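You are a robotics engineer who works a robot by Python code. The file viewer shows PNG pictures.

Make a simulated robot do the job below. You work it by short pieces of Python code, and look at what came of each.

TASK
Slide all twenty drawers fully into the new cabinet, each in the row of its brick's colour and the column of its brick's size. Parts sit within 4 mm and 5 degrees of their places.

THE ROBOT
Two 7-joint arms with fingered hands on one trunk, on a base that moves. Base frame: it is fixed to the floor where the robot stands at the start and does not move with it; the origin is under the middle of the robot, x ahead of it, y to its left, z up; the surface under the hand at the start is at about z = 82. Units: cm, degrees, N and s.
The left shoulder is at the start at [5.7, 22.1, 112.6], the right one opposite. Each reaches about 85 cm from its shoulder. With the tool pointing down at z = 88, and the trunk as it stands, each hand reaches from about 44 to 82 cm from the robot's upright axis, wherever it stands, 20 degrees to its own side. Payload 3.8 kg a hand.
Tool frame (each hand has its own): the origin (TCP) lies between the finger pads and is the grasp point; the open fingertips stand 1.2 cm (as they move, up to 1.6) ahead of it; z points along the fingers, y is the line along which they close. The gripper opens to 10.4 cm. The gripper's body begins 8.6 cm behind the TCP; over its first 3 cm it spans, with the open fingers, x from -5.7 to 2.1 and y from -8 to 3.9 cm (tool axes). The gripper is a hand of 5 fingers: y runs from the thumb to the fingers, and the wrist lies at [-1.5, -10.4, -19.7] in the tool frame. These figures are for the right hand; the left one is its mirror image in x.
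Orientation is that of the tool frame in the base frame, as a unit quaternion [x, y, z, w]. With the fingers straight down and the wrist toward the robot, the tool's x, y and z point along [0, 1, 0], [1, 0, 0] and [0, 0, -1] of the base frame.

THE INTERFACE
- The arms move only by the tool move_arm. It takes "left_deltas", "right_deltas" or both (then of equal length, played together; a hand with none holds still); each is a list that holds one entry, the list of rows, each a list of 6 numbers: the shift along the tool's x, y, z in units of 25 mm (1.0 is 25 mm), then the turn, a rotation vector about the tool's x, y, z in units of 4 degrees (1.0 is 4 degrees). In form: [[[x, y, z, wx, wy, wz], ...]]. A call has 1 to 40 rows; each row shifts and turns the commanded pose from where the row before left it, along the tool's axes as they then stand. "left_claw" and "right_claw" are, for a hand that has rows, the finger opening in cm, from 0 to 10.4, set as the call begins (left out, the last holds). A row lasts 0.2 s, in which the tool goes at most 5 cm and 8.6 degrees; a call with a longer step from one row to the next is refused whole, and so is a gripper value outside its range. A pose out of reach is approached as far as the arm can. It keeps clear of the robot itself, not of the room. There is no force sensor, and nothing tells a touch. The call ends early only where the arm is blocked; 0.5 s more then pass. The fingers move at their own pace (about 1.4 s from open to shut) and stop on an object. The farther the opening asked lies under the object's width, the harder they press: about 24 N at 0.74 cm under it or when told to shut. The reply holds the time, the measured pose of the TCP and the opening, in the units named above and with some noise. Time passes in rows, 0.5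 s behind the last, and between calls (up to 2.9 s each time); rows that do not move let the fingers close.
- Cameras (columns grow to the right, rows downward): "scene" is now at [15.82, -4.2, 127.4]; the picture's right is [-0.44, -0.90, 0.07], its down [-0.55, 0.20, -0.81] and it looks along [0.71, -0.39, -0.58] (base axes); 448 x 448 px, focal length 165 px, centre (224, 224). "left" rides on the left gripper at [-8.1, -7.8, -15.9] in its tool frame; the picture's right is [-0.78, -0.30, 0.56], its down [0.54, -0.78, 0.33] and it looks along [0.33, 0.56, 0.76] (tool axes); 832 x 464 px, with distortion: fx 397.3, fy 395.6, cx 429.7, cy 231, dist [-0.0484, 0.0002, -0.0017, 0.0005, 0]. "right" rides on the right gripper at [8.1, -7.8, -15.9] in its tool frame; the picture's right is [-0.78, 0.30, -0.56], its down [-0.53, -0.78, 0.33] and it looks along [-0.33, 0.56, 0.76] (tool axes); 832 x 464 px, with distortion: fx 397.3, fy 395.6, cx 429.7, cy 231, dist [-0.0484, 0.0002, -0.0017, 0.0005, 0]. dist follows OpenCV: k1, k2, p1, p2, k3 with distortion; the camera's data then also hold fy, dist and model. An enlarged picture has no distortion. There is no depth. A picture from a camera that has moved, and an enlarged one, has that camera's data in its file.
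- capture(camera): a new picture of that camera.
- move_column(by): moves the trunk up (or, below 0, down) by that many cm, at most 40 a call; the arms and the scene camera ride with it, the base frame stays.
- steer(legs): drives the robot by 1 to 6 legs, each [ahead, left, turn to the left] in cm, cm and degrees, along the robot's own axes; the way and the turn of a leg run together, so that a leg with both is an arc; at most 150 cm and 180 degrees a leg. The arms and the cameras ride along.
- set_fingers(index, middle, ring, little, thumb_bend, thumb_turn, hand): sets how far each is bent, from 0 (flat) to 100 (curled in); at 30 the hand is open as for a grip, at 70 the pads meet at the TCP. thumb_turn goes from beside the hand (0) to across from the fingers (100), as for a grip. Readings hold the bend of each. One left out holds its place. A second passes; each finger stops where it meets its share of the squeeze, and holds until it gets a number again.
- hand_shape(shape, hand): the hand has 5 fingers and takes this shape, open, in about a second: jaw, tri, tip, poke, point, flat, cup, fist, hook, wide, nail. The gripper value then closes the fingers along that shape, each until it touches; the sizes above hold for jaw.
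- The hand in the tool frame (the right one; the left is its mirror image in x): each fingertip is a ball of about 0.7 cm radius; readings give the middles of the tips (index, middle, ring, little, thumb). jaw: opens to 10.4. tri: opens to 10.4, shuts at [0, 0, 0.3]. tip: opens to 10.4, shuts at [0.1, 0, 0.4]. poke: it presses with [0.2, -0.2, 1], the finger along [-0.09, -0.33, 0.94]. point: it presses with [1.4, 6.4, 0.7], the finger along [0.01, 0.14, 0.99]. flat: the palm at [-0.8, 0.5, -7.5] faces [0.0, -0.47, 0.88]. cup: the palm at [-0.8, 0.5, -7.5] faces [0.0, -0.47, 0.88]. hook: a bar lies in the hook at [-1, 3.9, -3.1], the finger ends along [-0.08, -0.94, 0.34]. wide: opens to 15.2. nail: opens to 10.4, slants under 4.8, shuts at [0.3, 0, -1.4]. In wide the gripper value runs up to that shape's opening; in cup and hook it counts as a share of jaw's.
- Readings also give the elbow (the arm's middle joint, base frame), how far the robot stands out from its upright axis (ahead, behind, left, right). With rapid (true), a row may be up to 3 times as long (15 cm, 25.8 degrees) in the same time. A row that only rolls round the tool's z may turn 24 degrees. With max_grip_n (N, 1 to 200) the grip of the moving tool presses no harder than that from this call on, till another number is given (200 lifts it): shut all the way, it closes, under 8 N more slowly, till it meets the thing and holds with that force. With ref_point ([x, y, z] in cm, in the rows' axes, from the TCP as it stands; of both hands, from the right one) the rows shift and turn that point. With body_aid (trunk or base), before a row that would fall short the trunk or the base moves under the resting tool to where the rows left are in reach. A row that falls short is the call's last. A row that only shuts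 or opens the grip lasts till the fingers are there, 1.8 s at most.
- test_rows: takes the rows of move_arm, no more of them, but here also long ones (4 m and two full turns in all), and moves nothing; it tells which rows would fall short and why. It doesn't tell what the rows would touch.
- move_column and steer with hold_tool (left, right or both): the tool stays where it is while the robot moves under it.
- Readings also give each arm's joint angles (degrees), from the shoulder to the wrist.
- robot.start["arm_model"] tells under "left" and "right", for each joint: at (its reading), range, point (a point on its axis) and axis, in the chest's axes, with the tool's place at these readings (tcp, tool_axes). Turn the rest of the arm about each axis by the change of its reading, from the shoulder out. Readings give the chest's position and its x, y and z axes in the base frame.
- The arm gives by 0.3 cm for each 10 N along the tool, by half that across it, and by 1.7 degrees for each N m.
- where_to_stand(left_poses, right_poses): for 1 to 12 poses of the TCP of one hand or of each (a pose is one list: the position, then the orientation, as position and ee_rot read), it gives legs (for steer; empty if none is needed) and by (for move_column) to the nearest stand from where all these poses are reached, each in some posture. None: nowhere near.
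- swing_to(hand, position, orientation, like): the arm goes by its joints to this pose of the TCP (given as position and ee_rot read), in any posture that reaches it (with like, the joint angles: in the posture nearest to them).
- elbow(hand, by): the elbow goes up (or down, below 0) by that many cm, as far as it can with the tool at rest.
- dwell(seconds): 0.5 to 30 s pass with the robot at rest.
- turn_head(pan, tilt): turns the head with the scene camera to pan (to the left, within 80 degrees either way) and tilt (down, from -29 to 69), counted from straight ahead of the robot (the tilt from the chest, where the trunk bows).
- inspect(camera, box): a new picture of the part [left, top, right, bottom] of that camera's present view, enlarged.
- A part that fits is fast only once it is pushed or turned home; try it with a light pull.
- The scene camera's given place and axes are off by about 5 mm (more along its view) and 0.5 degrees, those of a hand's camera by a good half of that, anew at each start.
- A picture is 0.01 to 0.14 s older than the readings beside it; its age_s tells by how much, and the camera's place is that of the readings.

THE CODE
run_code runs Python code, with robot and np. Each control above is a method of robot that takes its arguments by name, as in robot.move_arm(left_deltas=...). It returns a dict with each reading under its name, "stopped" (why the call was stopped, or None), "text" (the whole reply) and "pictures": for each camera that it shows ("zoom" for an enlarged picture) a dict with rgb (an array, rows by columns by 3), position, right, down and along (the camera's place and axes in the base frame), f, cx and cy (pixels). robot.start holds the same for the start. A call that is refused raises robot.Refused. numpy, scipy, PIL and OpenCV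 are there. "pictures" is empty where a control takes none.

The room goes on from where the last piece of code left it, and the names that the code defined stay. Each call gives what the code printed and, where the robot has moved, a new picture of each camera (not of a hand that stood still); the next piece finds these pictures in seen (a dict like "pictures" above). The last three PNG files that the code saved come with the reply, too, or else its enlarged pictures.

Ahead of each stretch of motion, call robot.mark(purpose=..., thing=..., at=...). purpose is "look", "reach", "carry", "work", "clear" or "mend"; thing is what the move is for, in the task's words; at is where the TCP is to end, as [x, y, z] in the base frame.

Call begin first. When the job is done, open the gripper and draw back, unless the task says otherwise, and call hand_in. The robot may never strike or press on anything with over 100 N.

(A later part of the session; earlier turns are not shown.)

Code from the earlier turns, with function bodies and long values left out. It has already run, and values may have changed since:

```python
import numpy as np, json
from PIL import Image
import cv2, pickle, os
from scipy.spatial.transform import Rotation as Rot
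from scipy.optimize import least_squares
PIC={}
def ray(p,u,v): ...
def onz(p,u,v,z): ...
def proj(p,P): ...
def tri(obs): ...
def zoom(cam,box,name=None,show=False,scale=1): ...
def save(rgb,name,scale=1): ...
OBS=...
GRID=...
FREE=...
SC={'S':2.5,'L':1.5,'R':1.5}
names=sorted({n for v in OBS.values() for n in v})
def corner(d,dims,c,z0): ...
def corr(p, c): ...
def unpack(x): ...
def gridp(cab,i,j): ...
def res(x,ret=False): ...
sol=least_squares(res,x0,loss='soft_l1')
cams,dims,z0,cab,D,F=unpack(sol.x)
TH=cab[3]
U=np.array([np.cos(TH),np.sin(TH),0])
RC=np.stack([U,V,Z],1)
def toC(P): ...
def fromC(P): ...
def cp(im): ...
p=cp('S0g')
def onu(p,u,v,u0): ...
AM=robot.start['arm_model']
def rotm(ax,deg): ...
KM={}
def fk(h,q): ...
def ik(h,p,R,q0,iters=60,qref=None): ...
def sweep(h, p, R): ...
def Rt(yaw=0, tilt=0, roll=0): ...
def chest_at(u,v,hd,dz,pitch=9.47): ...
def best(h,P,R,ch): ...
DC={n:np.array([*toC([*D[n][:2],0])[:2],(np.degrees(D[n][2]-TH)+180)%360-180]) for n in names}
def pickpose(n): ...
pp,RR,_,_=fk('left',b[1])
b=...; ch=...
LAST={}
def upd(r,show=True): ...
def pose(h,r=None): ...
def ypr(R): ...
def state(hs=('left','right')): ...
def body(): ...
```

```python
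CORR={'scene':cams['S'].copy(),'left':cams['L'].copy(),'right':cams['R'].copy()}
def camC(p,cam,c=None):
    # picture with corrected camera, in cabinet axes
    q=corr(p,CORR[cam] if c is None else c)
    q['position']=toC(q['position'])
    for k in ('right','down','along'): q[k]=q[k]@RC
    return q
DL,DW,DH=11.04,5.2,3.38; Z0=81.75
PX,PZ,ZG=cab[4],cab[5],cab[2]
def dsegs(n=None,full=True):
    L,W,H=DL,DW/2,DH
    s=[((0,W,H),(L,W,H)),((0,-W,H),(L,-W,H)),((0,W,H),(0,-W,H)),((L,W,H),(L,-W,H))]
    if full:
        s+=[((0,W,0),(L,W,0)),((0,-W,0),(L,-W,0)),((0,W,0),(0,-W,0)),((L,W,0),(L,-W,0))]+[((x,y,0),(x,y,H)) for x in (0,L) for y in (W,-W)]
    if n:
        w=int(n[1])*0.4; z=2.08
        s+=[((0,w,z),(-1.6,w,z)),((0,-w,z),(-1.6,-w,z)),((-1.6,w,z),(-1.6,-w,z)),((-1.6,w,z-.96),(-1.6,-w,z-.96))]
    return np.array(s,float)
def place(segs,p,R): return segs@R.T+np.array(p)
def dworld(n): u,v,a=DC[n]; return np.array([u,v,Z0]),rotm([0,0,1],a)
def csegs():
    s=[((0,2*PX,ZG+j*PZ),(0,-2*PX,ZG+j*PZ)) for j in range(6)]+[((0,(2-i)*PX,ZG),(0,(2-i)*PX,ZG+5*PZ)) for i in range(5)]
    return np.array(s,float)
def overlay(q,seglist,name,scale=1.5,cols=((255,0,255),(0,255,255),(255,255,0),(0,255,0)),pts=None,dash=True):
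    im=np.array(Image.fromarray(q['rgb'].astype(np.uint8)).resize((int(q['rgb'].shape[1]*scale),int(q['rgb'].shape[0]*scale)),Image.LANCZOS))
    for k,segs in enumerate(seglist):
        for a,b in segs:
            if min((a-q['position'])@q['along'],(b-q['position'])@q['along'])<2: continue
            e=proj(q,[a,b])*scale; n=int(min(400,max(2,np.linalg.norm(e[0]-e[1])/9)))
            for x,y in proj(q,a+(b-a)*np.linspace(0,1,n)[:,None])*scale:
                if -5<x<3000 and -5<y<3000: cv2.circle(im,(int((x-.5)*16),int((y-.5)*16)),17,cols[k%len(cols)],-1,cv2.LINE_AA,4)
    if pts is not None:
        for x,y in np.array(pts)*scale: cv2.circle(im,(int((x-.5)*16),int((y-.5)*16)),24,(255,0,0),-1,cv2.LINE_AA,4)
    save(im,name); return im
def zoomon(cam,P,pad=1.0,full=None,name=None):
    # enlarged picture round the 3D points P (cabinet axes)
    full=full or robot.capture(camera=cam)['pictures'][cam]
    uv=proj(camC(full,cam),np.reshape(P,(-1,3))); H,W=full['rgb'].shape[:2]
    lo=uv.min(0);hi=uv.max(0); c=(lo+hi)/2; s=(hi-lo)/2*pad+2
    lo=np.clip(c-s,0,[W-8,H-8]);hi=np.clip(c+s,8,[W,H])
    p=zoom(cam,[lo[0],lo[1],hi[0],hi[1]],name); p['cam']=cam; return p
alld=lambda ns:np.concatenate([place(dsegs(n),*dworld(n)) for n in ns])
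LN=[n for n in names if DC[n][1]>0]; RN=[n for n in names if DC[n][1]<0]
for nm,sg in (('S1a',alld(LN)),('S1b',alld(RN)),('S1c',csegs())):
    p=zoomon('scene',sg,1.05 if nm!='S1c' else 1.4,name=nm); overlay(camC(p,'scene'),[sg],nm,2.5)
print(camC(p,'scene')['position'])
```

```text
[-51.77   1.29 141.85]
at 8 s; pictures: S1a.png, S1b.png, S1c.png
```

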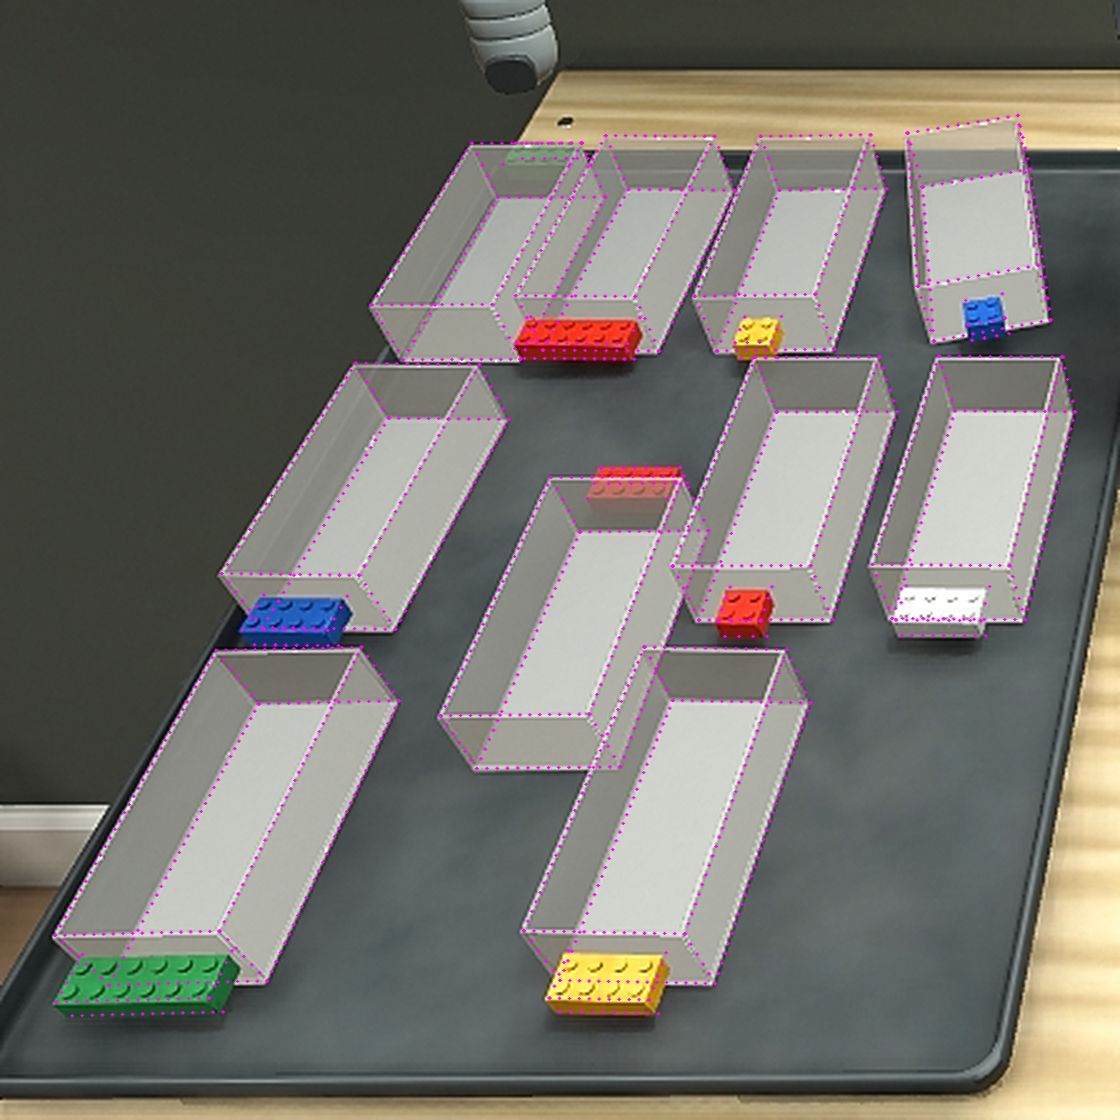

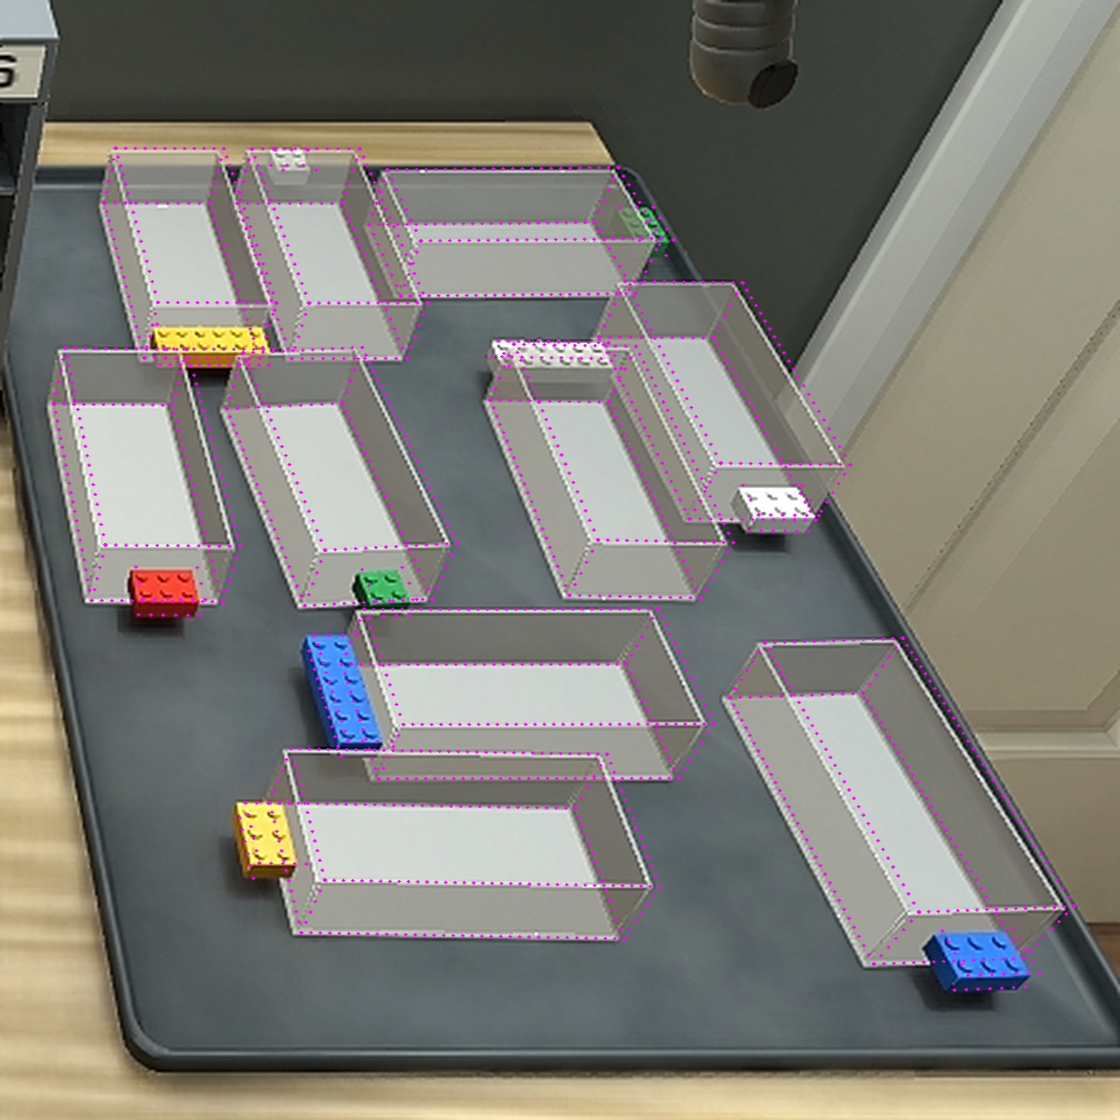

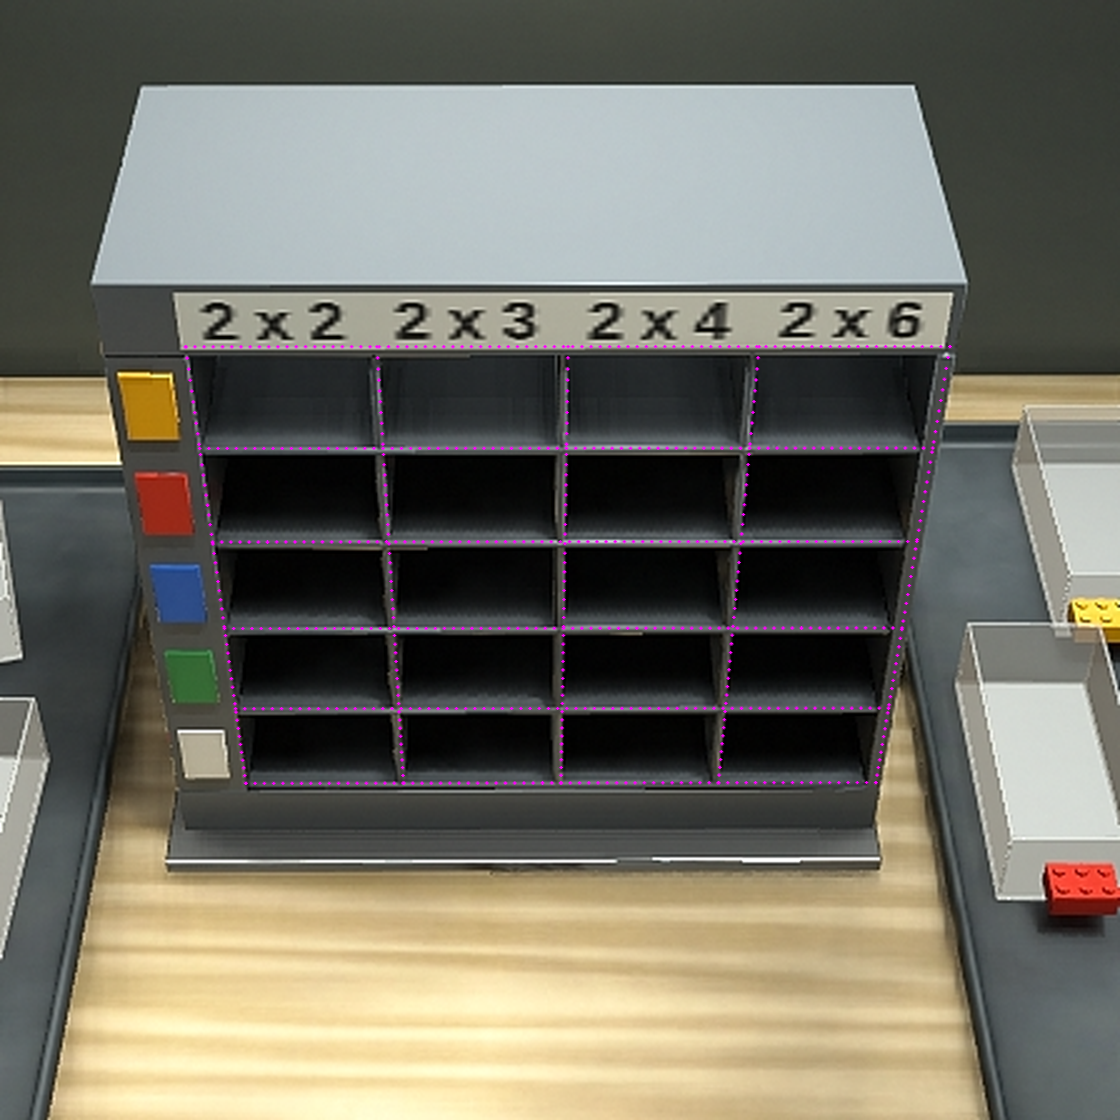

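```python
robot.mark(purpose='reach',thing='drawer with the yellow 2x4 brick',at=list(fromC(pickpose('Y4')[0])))
upd(robot.hand_shape(shape='tri',hand='left'))
print(LAST['left_fingertips'],LAST['left_bend'],LAST['left_width'])
p=zoom('scene',[70,110,170,215],'hL',True,2)
r=robot.capture(camera='left'); save(r['pictures']['left']['rgb'],'hL2',1.3)
```

```text
[[-0.89, 5.79, 0.33], [0.86, 5.93, 0.37], [2.56, -0.65, -5.22], [3.7, -0.9, -5.66], [0.05, -5.92, 0.12]] [31.0, 30.0, 93.0, 93.0, 30.0, 97.0] 10.19
at 9 s; pictures: scene, hL.png, hL2.png
```

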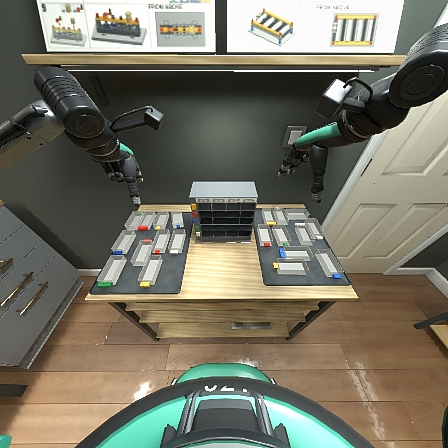

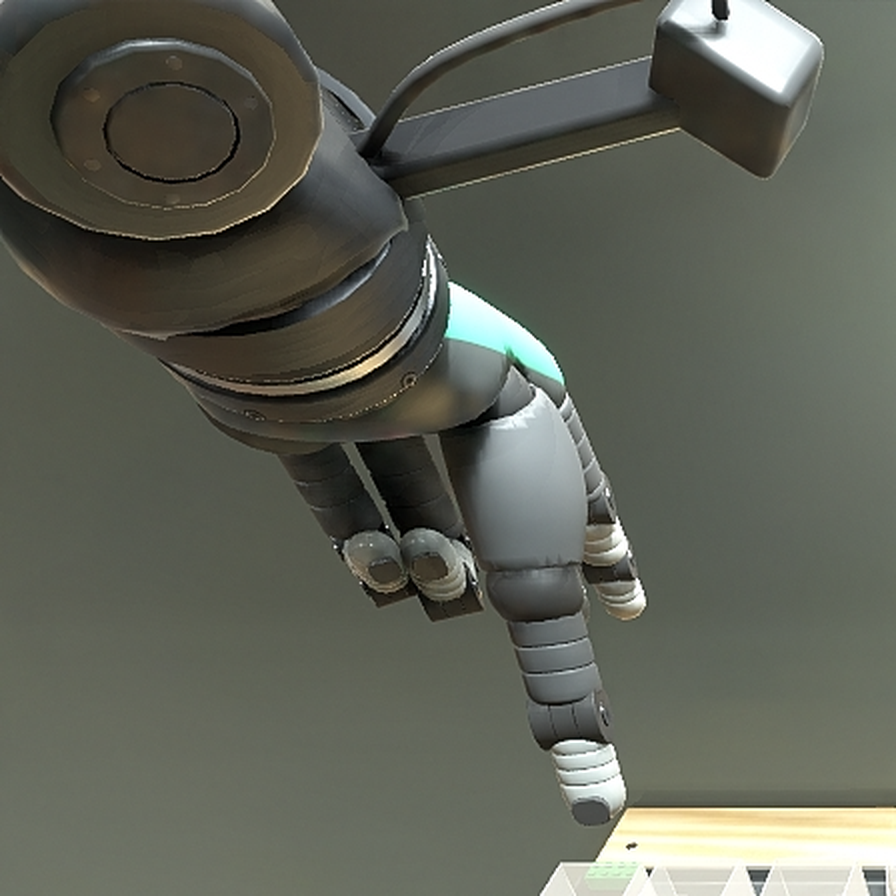

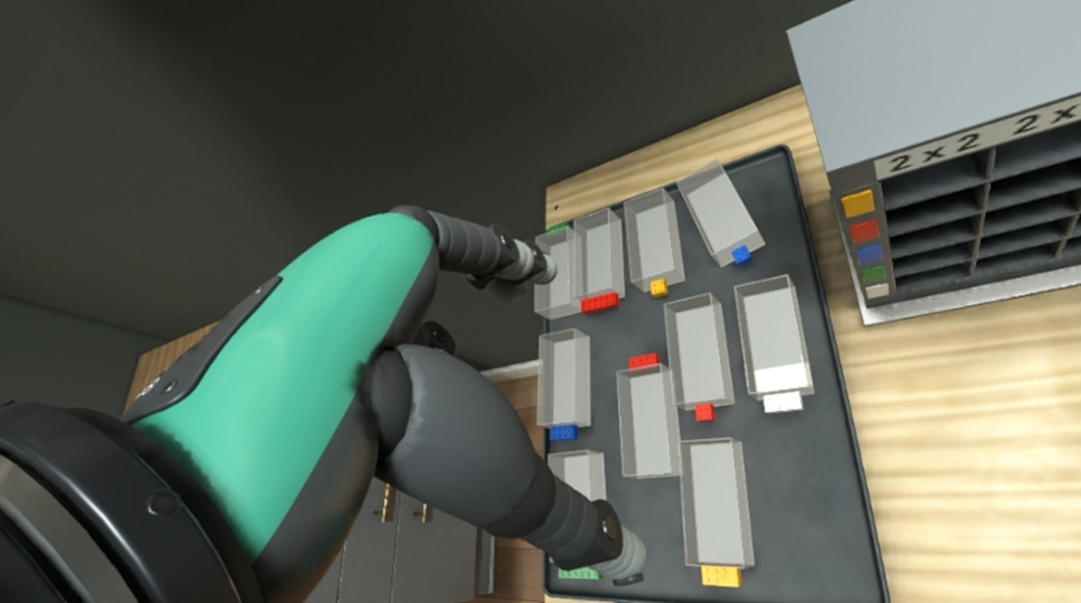

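```python
from scipy.spatial.transform import Slerp
def densepath(p0,R0,wps):
    # wps: (p,R,speed cm/row,corner radius); returns dense samples
    P=[np.array(p0,float)]+[np.array(w[0],float) for w in wps]; Rs=[Rot.from_matrix(R0)]+[Rot.from_matrix(w[1]) for w in wps]
    n=len(wps); ln=[max(np.linalg.norm(P[i+1]-P[i]),0.25*np.degrees((Rs[i].inv()*Rs[i+1]).magnitude()),1e-4) for i in range(n)]
    def at(i,t): return P[i]+(P[i+1]-P[i])*t, Rs[i]*Rot.from_rotvec((Rs[i].inv()*Rs[i+1]).as_rotvec()*t)
    rad=[0]+[min(wps[i][3] if len(wps[i])>3 else 0,ln[i]*(0.5 if i>0 else 0.9),ln[i+1]*(0.5 if i<n-2 else 0.9)) for i in range(n-1)]+[0]
    out=[]
    for i in range(n):
        t0,t1=rad[i]/ln[i],1-rad[i+1]/ln[i]
        for t in np.linspace(t0,t1,max(2,int((t1-t0)*ln[i]/0.1)),endpoint=False): out.append((*at(i,t),wps[i][2]))
        if i<n-1 and rad[i+1]>0:
            a=at(i,t1);c=at(i+1,rad[i+1]/ln[i+1]); ra=(Rs[i+1].inv()*a[1]).as_rotvec(); rc=(Rs[i+1].inv()*c[1]).as_rotvec()
            for s in np.linspace(0,1,max(4,int(2*rad[i+1]/0.1)),endpoint=False):
                out.append(((1-s)**2*a[0]+2*s*(1-s)*P[i+1]+s*s*c[0],Rs[i+1]*Rot.from_rotvec((1-s)**2*ra+s*s*rc),(1-s)*wps[i][2]+s*wps[i+1][2]))
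    out.append((P[-1],Rs[-1],wps[-1][2])); return out
def timed(p0,R0,wps,acc=1.1,wmax=7.5):
    d=densepath(p0,R0,wps); P=np.array([x[0] for x in d]); Rr=Rot.concatenate([x[1] for x in d]); vm=np.array([x[2] for x in d],float)
    dp=np.linalg.norm(np.diff(P,axis=0),axis=1); da=np.degrees((Rr[:-1].inv()*Rr[1:]).magnitude())
    ds=np.maximum(np.maximum(dp,0.25*da),1e-7); v=vm.copy(); v[:-1]=np.minimum(v[:-1],wmax*ds/np.maximum(da,1e-9)); v[0]=v[-1]=0.15
    for i in range(1,len(v)): v[i]=min(v[i],np.sqrt(v[i-1]**2+2*acc*ds[i-1]))
    for i in range(len(v)-2,-1,-1): v[i]=min(v[i],np.sqrt(v[i+1]**2+2*acc*ds[i]))
    t=np.concatenate([[0],np.cumsum(2*ds/(v[1:]+v[:-1]))]); N=max(1,int(np.ceil(t[-1]))); ts=np.linspace(0,t[-1],N+1)[1:]; ts[-1]=t[-1]
    sl=Slerp(t,Rr)(ts).as_matrix()
    return [(np.array([np.interp(x,t,P[:,k]) for k in range(3)]),R) for x,R in zip(ts,sl)]
def torows(p,R,poses):
    rows=[]
    for p2,R2 in poses:
        rows.append([*(R.T@(p2-p)/2.5),*(np.degrees(Rot.from_matrix(R.T@R2).as_rotvec())/4)]); p,R=p2,R2
    return [[float(x) for x in r] for r in rows]
def plan(h,wps,start=None):
    p,R=start or pose(h); return torows(p,R,timed(p,R,wps))
def test(h,wps):
    rows=plan(h,wps); print(len(rows),'rows:',robot.test_rows(**{h+'_deltas':[rows[:40]]})['text'])
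def go(h,wps,claw=None,grip=None,pre=0,quiet=False,start=None):
    rows=[[0.]*6]*pre+plan(h,wps,start)
    for k in range(0,len(rows),40):
        kw={h+'_deltas':[rows[k:k+40]]}
        if claw is not None and k==0: kw[h+'_claw']=claw
        if grip is not None: kw['max_grip_n']=grip
        upd(robot.move_arm(**kw))
        if LAST.get('stopped'): break
    p,R=pose(h); e=p-np.array(wps[-1][0]); ea=np.degrees(Rot.from_matrix(R@wps[-1][1].T).as_rotvec())
    if not quiet: print(f'{h} {len(rows)} rows at',p,'ypr',ypr(R),'err',e,ea,'w',LAST[h+'_width'],'q',LAST[h+'_joint angles'])
    return np.linalg.norm(e)<0.6 and not LAST.get('stopped')
def mark(pur,thing,P): robot.mark(purpose=pur,thing=thing,at=[round(float(x),1) for x in fromC(P)])
COL={'Y':'yellow','R':'red','B':'blue','G':'green','W':'white'}
def nm(n): return f"drawer with the {COL[n[0]]} 2x{n[1]} brick"
ARCH=[]   # pictures kept for calibration
for k in ('S1a','S1b','S1c'): ARCH.append(dict(p=PIC[k],cam='scene',ns=LN if k=='S1a' else RN if k=='S1b' else [],cab=k=='S1c'))
for k,cam,ns,c in (('S0a','scene',RN,0),('S0b','scene',RN,0),('S0c','scene',LN,0),('S0d','scene',LN,0),('S0e','scene',[],1),('L0a','left',LN,0),('L0b','left',LN,0),('L0c','left',[],1),('R0a','right',[],1),('R0b','right',RN,0),('R0c','right',RN,0),('R0d','right',LN,0)):
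    ARCH.append(dict(p=PIC[k],cam=cam,ns=ns,cab=bool(c)))
P,R=pickpose('Y4')
w=[(P+[0,0,6.5],R,3.5)]
test('left',w)
mark('reach',nm('Y4'),P)
go('left',w,claw=3.9); print(LAST['left_fingertips'],LAST['left_bend']); print(list(LAST['pictures']))
```

```text
12 rows: every row is in reach
left fingertips at the last pose, as now bent (base frame): [[48.0, -0.2, 90.2], [48.8, 1.5, 90.1], [43.4, 5.5, 95.7], [43.5, 6.6, 96.1], [37.5, 5.1, 90.3]]
left 12 rows at [-22.91  30.1   90.43] ypr [-1.61 -0.    0.  ] err [-0.17 -0.02  0.03] [ 0.   0.  -0.3] w 3.91 q [39.3, 84.2, -71.4, 126.7, 27.5, -45.4, 67.2]
[[-0.91, 2.63, 0.34], [0.88, 2.57, 0.38], [2.45, -0.75, -5.5], [3.75, -0.82, -6.22], [0.0, -2.82, 0.34]] [55.0, 55.0, 95.0, 96.0, 55.0, 100.0]
[]
at 12 s; pictures: scene, left
```

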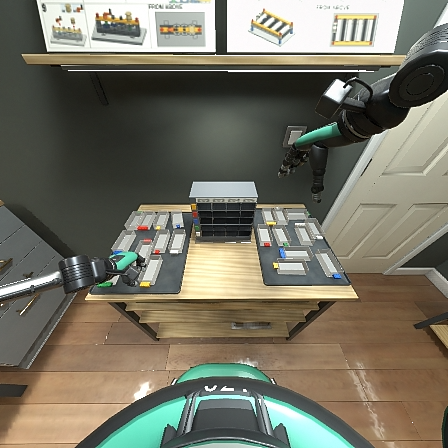

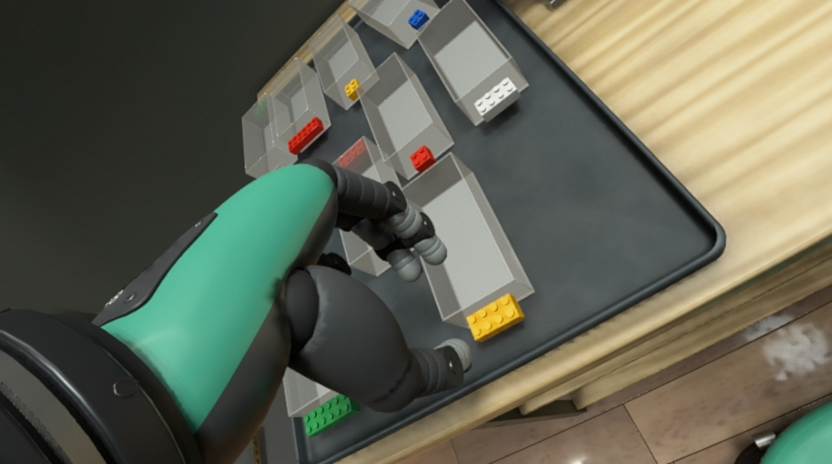

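```python
p=zoomon('left',place(dsegs('Y4'),*dworld('Y4')),1.1,seen['left'],'L2a'); overlay(camC(p,'left'),[alld(['Y4'])],'L2a',1.5)
ARCH.append(dict(p=p,cam='left',ns=LN,cab=False))
p=zoom('left',[230,0,560,200],'L2b'); overlay(camC(p,'left'),[alld(LN)],'L2b',1.5)
ARCH.append(dict(p=p,cam='left',ns=LN,cab=False))
p=zoom('scene',[100,235,170,300],'hL',True,2.2)
```

```text
at 12 s; pictures: L2a.png, L2b.png, hL.png
```

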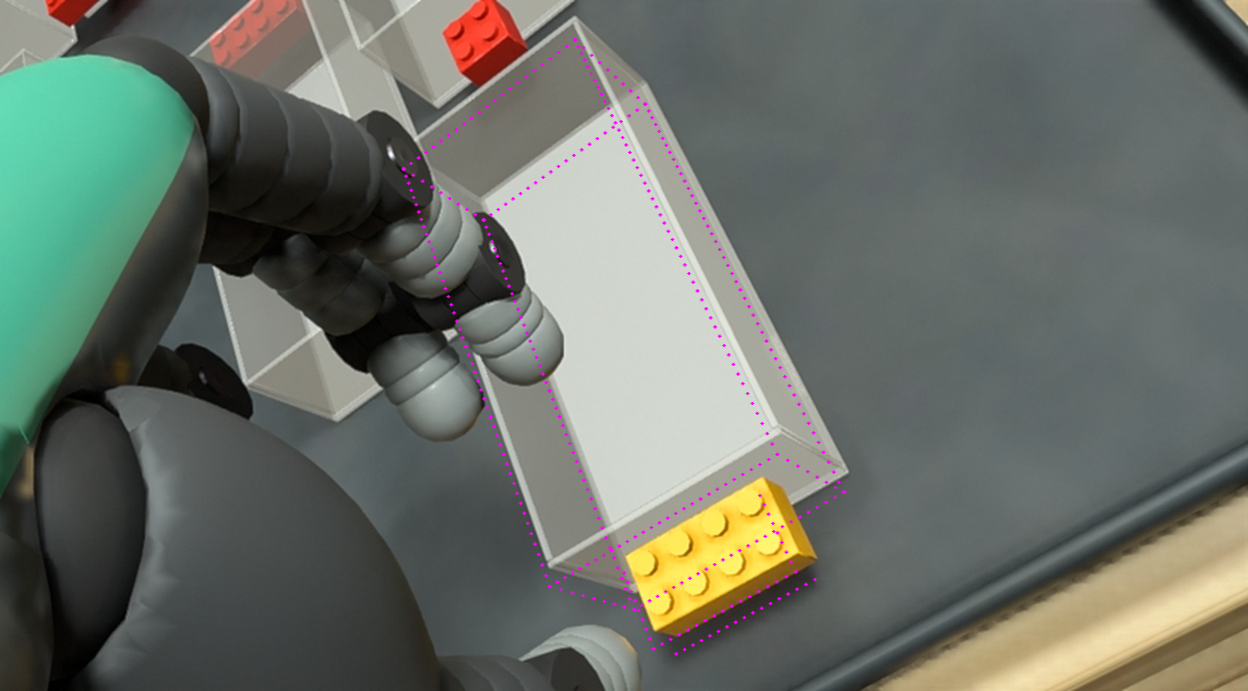

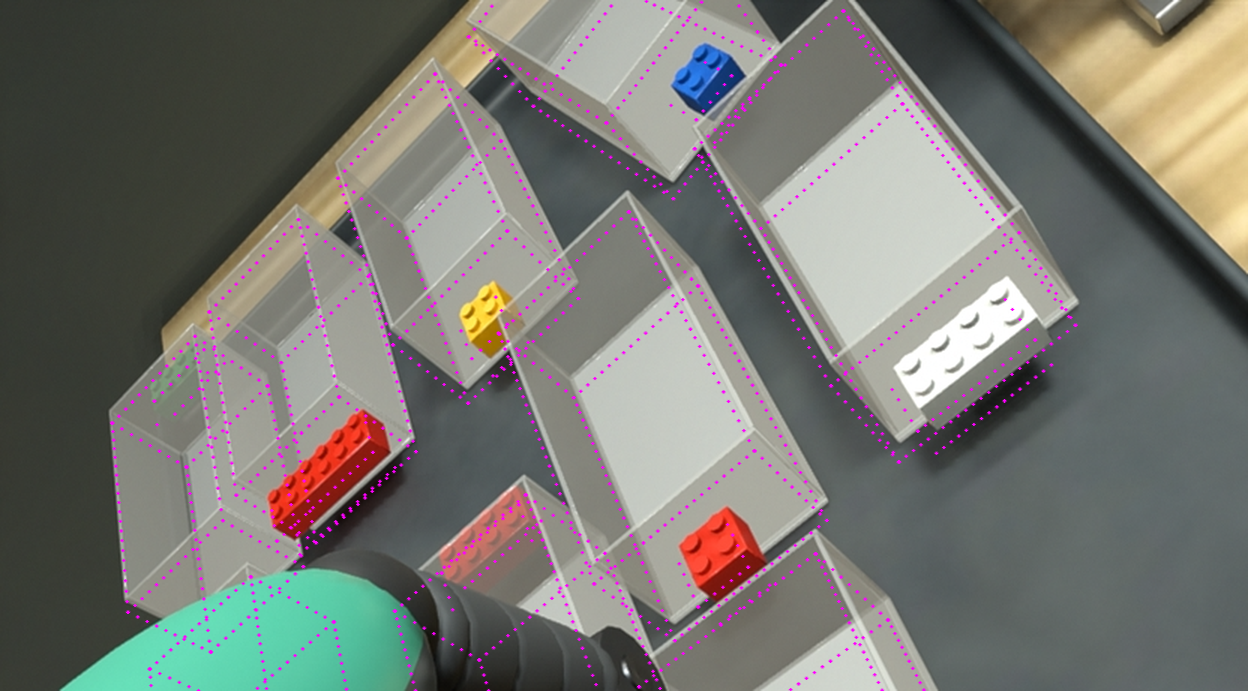

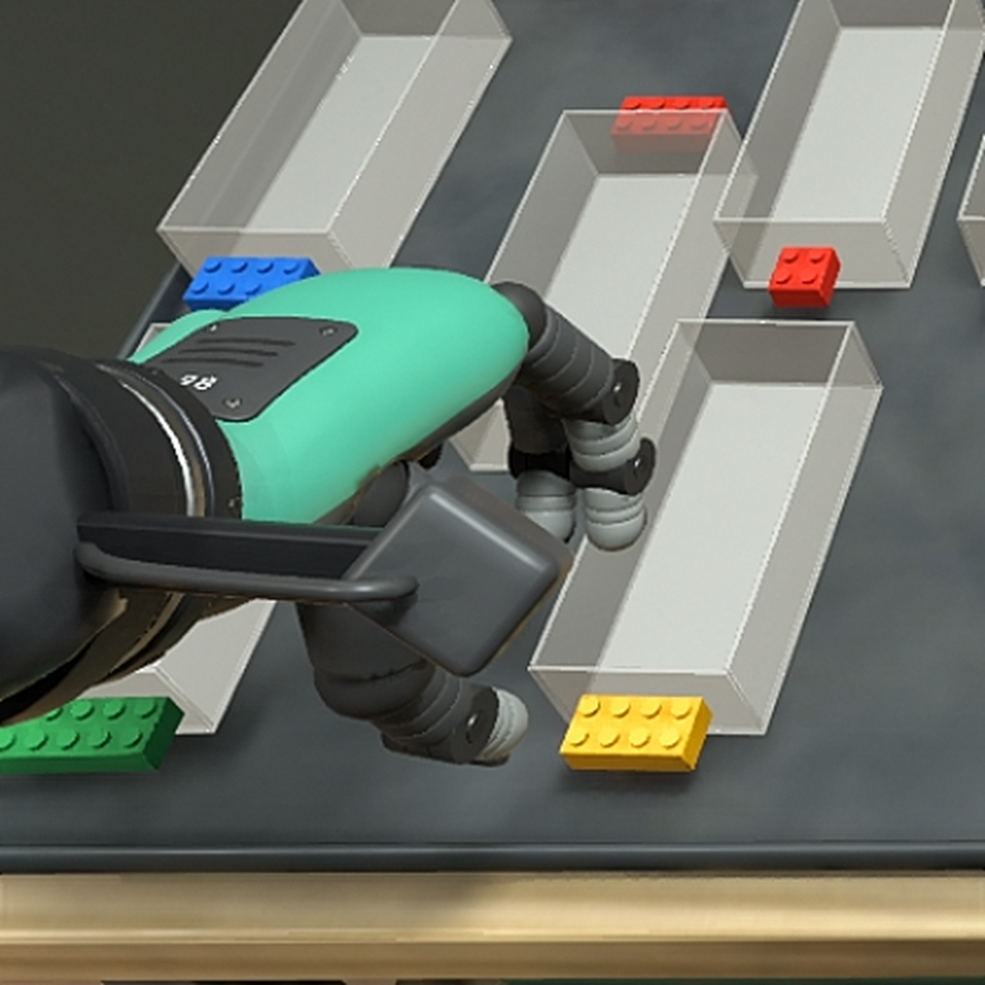

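```python
OBS['L2a']={'Y4':dict(BRT=(575,19),FRT=(778,430),FLT=(549,565),FRB=(848,473),BRB=(646,86)),'R2':dict(FLB=(438,106)),'R4':dict(BRB=(335,420),BRT=(246,386))}
OBS['L2b']={'W4':dict(FLT=(829,361),FRT=(1018,208),BLT=(696,129),FLB=(899,441),FRB=(1078,303)),'R2':dict(BRT=(628,192),BLT=(498,316),FRT=(751,429),FLT=(594,562),FRB=(828,502),FLB=(674,622)),
 'Y2':dict(BRT=(433,59),BLT=(336,165),FRT=(507,213),FLT=(391,328),FLB=(467,388),FRB=(577,281)),'R6':dict(BRT=(297,205),BLT=(208,298),FRT=(337,382),FRB=(413,439)),'G4':dict(FRT=(110,412),FLT=(194,324),BRT=(125,600)),
 'B2':dict(FLB=(672,181),FLT=(607,105),BLT=(468,20)),'Y4':dict(BRT=(815,531)),'R4':dict(FLT=(524,476))}
OBS['S1b']={'Y3':dict(FLT=(285,751),FRT=(316,880),BLT=(598,756),BRT=(651,886),BRB=(617,938),FRB=(294,934)),'B3':dict(BLT=(761,645),BRT=(897,640),FLT=(909,913),FRT=(1063,907),FLB=(865,965)),
 'B6':dict(FLT=(357,611),BLT=(650,610),BRT=(703,723)),'R3':dict(BLT=(60,351),FLT=(99,546),FRT=(234,547),FLB=(86,601)),'G2':dict(FLT=(316,550),FRT=(448,545),FLB=(300,607)),'W6':dict(BRT=(594,541),BLT=(724,543),BRB=(565,597)),'W3':dict(FLT=(715,466),FRT=(843,465),BRT=(735,283)),'Y6':dict(BLT=(111,150))}
OBS['S1a']={'G6':dict(FLT=(55,937),FRT=(220,931),FRB=(269,982),BLT=(215,652),BRT=(360,648)),'Y4':dict(FLT=(524,932),FRT=(683,935),FRB=(715,984),BRT=(783,650)),'W4':dict(BLT=(936,358),BRT=(1061,358),FLT=(870,566),FRT=(1010,567)),'B4':dict(FLT=(220,574),BLT=(354,365)),'G4':dict(BRT=(371,306))}
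FREE['TFL']['S1c']=(92,285);FREE['TFR']['S1c']=(968,283);FREE['TBL']['S1c']=(142,86);FREE['TBR']['S1c']=(914,85)
GRID['S1c']={(1,4):(381,451),(2,4):(563,451),(3,4):(746,451),(1,3):(387,544),(2,3):(561,544),(3,3):(736,544),(1,2):(392,630),(2,2):(560,630),(3,2):(728,630),(1,1):(397,711),(2,1):(559,711),(3,1):(720,711)}
sol=least_squares(res,sol.x,loss='soft_l1')
cams,dims,z0,cab2,D,F=unpack(sol.x)
print(cams,dims,z0,toC(cab2[:3]),np.degrees(cab2[3]-TH),cab2[4:])
r,lab=res(sol.x,True); print(np.sqrt((r**2).mean()))
for im in OBS: print(im,np.mean([rr for rr,l in zip(r,lab) if l[0]==im],0),np.std([rr for rr,l in zip(r,lab) if l[0]==im],0))
for k in F: print(k,toC(F[k]))
```

```text
{'S': array([-0.22,  0.18,  0.1 ,  0.04,  0.09, -0.07]), 'L': array([ 0.35,  0.43, -0.31, -0.11,  0.04, -0.04]), 'R': array([-0.53,  0.23, -0.02,  0.06,  0.3 , -0.29])} [10.89  5.13  3.34] 82.16733018476651 [-0.71  0.02 84.86] 0.023099213195135 [5.7  3.88]
1.1139740522242034
S0c [ 0.1  -0.12] [0.82 1.2 ]
S0d [-0.14  0.1 ] [1.13 1.46]
L0a [0.21 0.11] [0.89 0.63]
L0b [-0.21 -0.09] [1.04 1.02]
R0d [-0.12  0.02] [1.   0.71]
S0a [-0.38 -0.16] [1.93 1.88]
S0b [ 0.12 -0.08] [1.01 1.12]
R0b [ 0.15 -0.11] [0.9  1.12]
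R0c [-0.09  0.11] [0.84 1.01]
L2a [-0.22 -0.25] [1.02 0.8 ]
L2b [0.02 0.03] [1.06 0.84]
S1b [0.33 0.11] [1.4  0.83]
S1a [-0.17  0.01] [1.25 0.63]
TFL [ -0.91  13.75 106.74]
TFR [ -0.85 -11.71 106.77]
TBL [ 10.38  13.78 106.84]
TBR [ 10.57 -11.69 106.78]
PFL [-2.31 14.31 82.43]
PFR [ -2.35 -11.78  82.63]
at 12 s; pictures: none, as the robot has not moved
```

```python
def tipsC(h,r=None):
    r=r or LAST; p,R=pose(h,r); return np.array(r[h+'_fingertips'])@R.T+p
def ballsegs(q,C,r=0.7):
    d=C-q['position'];d/=np.linalg.norm(d);a=np.cross(d,[0,0,1.]);a/=np.linalg.norm(a);b=np.cross(d,a)
    t=np.linspace(0,2*np.pi,13);P=C+r*(np.cos(t)[:,None]*a+np.sin(t)[:,None]*b); return np.stack([P[:-1],P[1:]],1)
def tipsegs(q,h,idx=(0,1,4),r=None): return np.concatenate([ballsegs(q,tipsC(h,r)[i]) for i in idx])
def shifted(p,cam,c0,c1):
    pass
CN={'scene':cams['S'].copy(),'left':cams['L'].copy(),'right':cams['R'].copy()}
def ovtips(p,cam,h,name,scale):
    ims=[]
    q0=camC(p,cam,np.zeros(6)); q1=camC(p,cam,CN[cam])
    im=np.array(Image.fromarray(p['rgb']).resize((int(p['rgb'].shape[1]*scale),int(p['rgb'].shape[0]*scale)),Image.LANCZOS))
    for q,col in ((q0,(0,255,255)),(q1,(255,0,255))):
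        for i in (0,1,4):
            C=tipsC(h)[i]; uv=proj(q,C)[0]*scale; rr=0.7*q['f']*scale/((C-q['position'])@q['along'])
            cv2.circle(im,(int(uv[0]*16),int(uv[1]*16)),int(rr*16),col,1,cv2.LINE_AA,4)
    save(im,name)
p=zoom('left',[350,220,530,400],'t1'); ovtips(p,'left','left','t1',1.5)
ovtips(PIC['hL'],'scene','left','t2',2.2)
p=zoom('right',[330,180,560,464],'t3'); ovtips(p,'right','right','t3',1.5)
```

```text
at 12 s; pictures: t1.png, t2.png, t3.png
```

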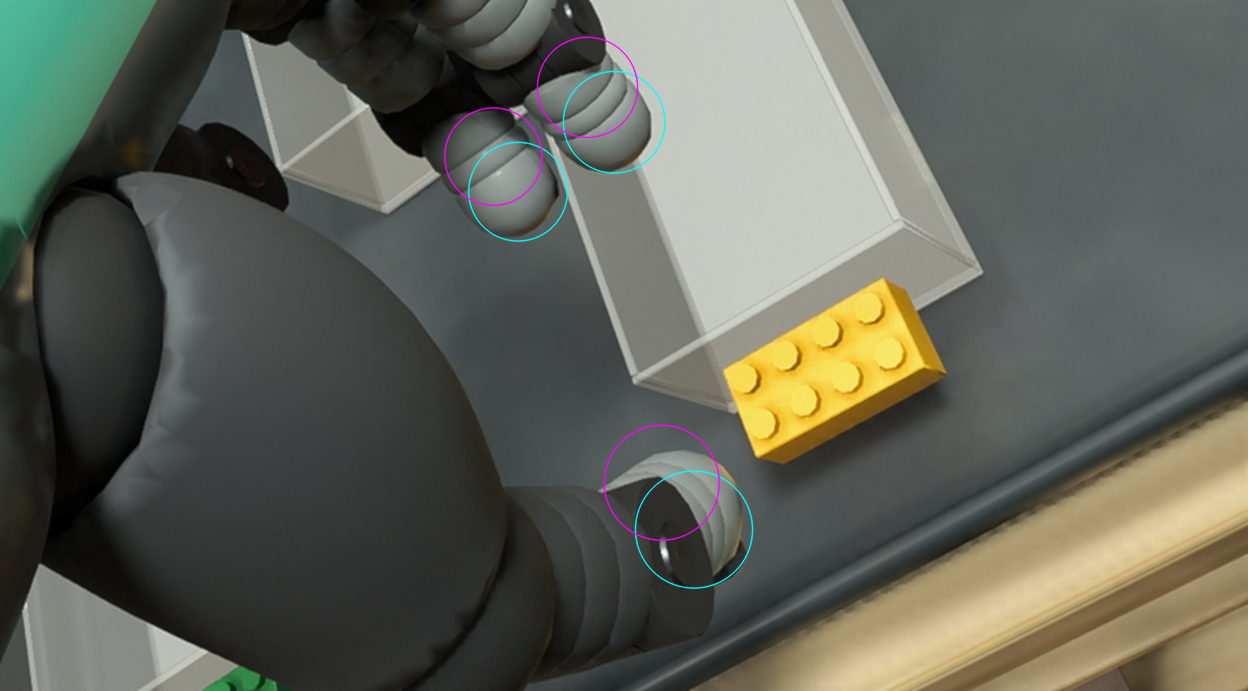

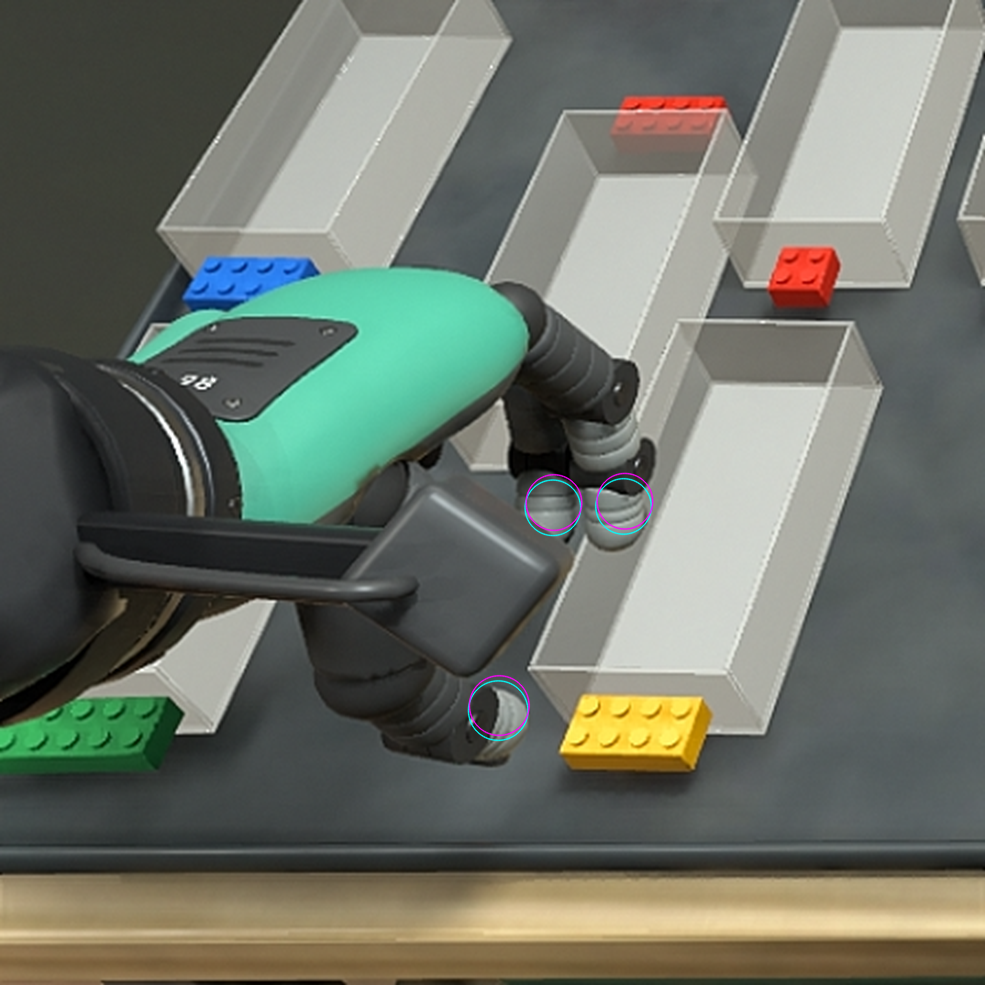

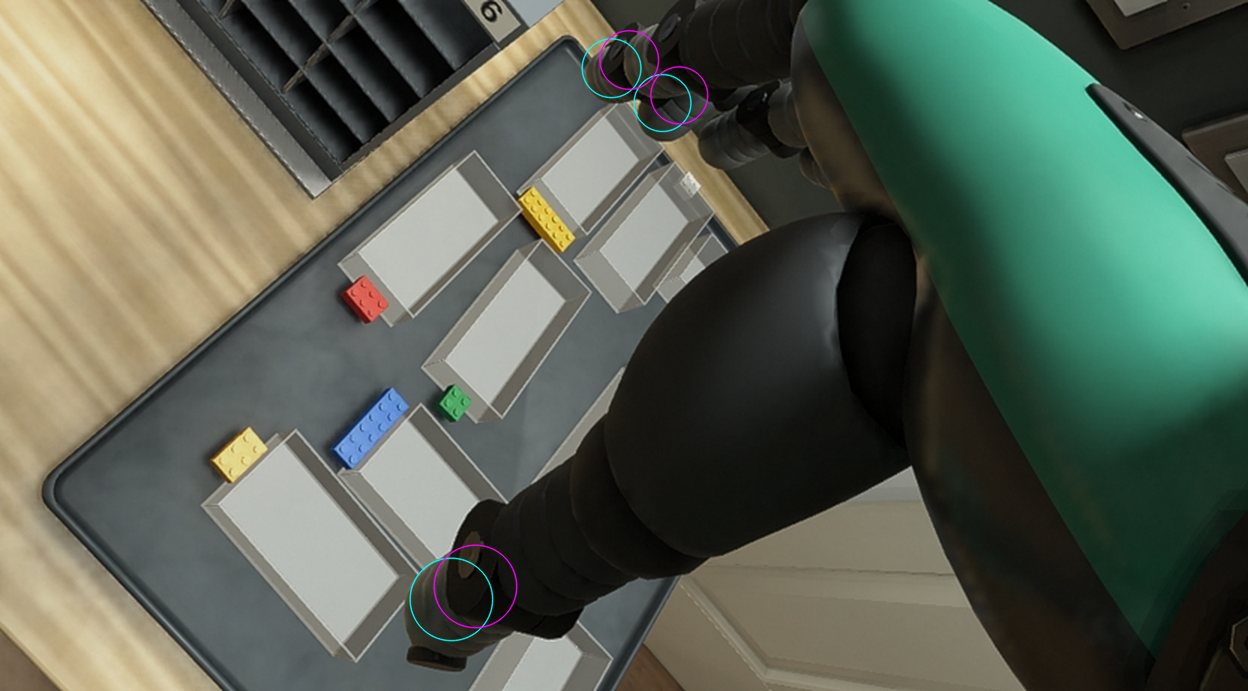

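```python
p=zoom('left',[430,265,570,345],'t1',True,1.5)
p=zoom('left',[385,140,525,220],'t2',True,1.5)
```

```text
at 12 s; pictures: t1.png, t2.png
```

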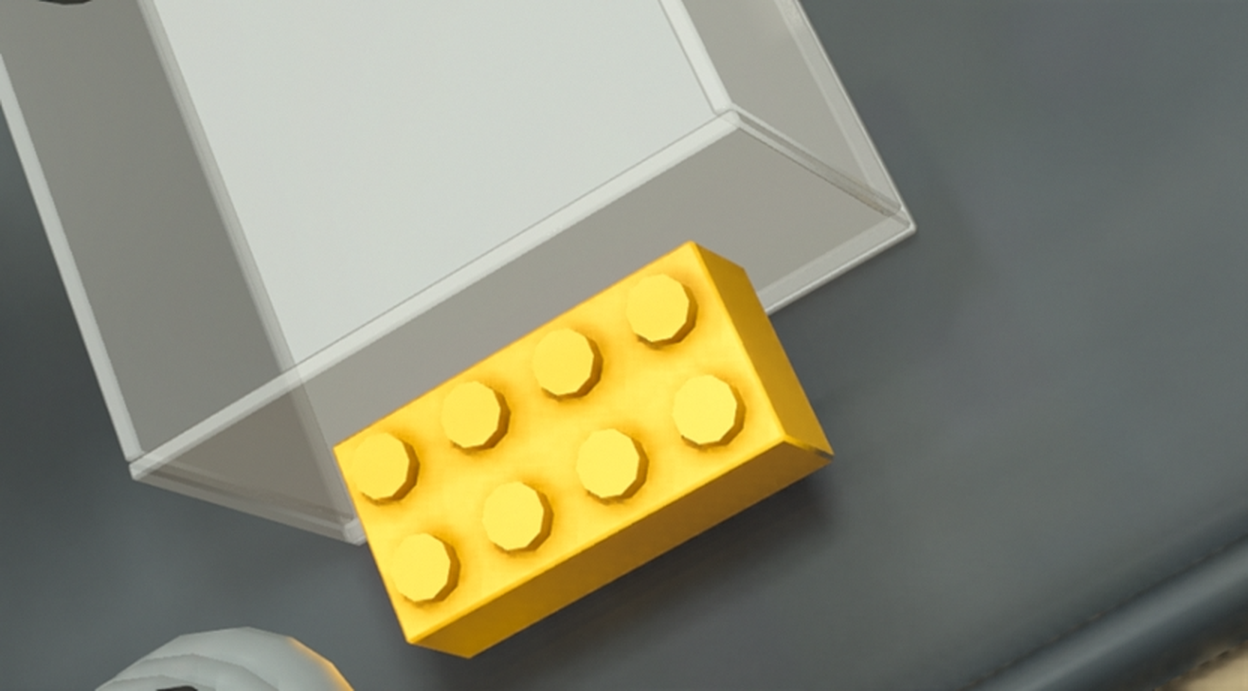

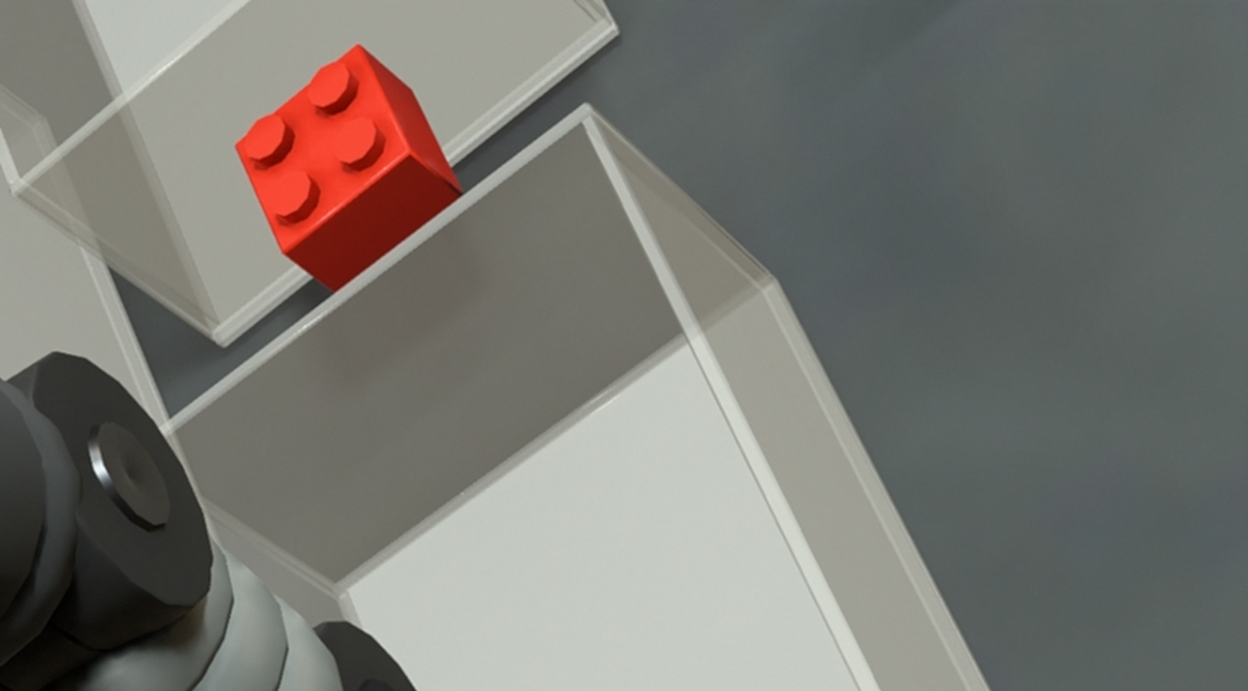

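```python
qa,qb=camC(PIC['t1'],'left',np.zeros(6)),camC(PIC['t2'],'left',np.zeros(6))
def f(x):
    L,W,H,zb,t=x[6:11]; w,d,hb=1.6,1.6,0.96; W/=2
    R=Rot.from_rotvec(np.radians(x[3:6])).as_matrix(); T=lambda *a:R@np.array(a)+x[:3]
    ob=[(qa,T(0,W,H),(129,467)),(qa,T(0,-W,H),(738,118)),(qa,T(0,-W,0),(916,231)),(qa,T(0,W,0),(360,545)),
        (qa,T(0,w,zb+hb),(333,448)),(qa,T(0,-w,zb+hb),(693,239)),(qa,T(-d,-w,zb+hb),(785,439)),(qa,T(-d,w,zb+hb),(409,642)),(qa,T(-d,-w,zb),(835,458)),(qa,T(-d,w,zb),(470,660)),(qa,T(0,-w,zb),(745,268)),
        (qb,T(L,-W,H),(587,102)),(qb,T(L,-W,0),(779,282)),(qb,T(L-t,-W+t,H),(584,120)),(qb,T(L-t,W-t,t),(345,593))]
    return np.concatenate([proj(q,P)[0]*1.5-uv for q,P,uv in ob])
s_=least_squares(f,[-22,30,82,0,0,-1,11,5.2,3.4,1.1,0.15]); print(np.round(s_.x,3)); print(s_.fun.reshape(-1,2).T)
```

```text
[-21.71  29.96  81.95   0.38   0.32  -1.36  11.16   5.23   3.45   1.1    0.11]
[[ 0.09 -1.17 -1.   -5.29  0.38 -0.15  1.73  0.99  2.73 -0.19 -0.25  1.15 -1.39 -1.84  4.29]
 [ 7.46  1.94  2.01  1.21 -4.6  -1.49 -2.91 -0.95  1.82 -2.17 -1.81 -0.23  2.4  -2.22 -0.45]]
at 12 s; pictures: none, as the robot has not moved
```

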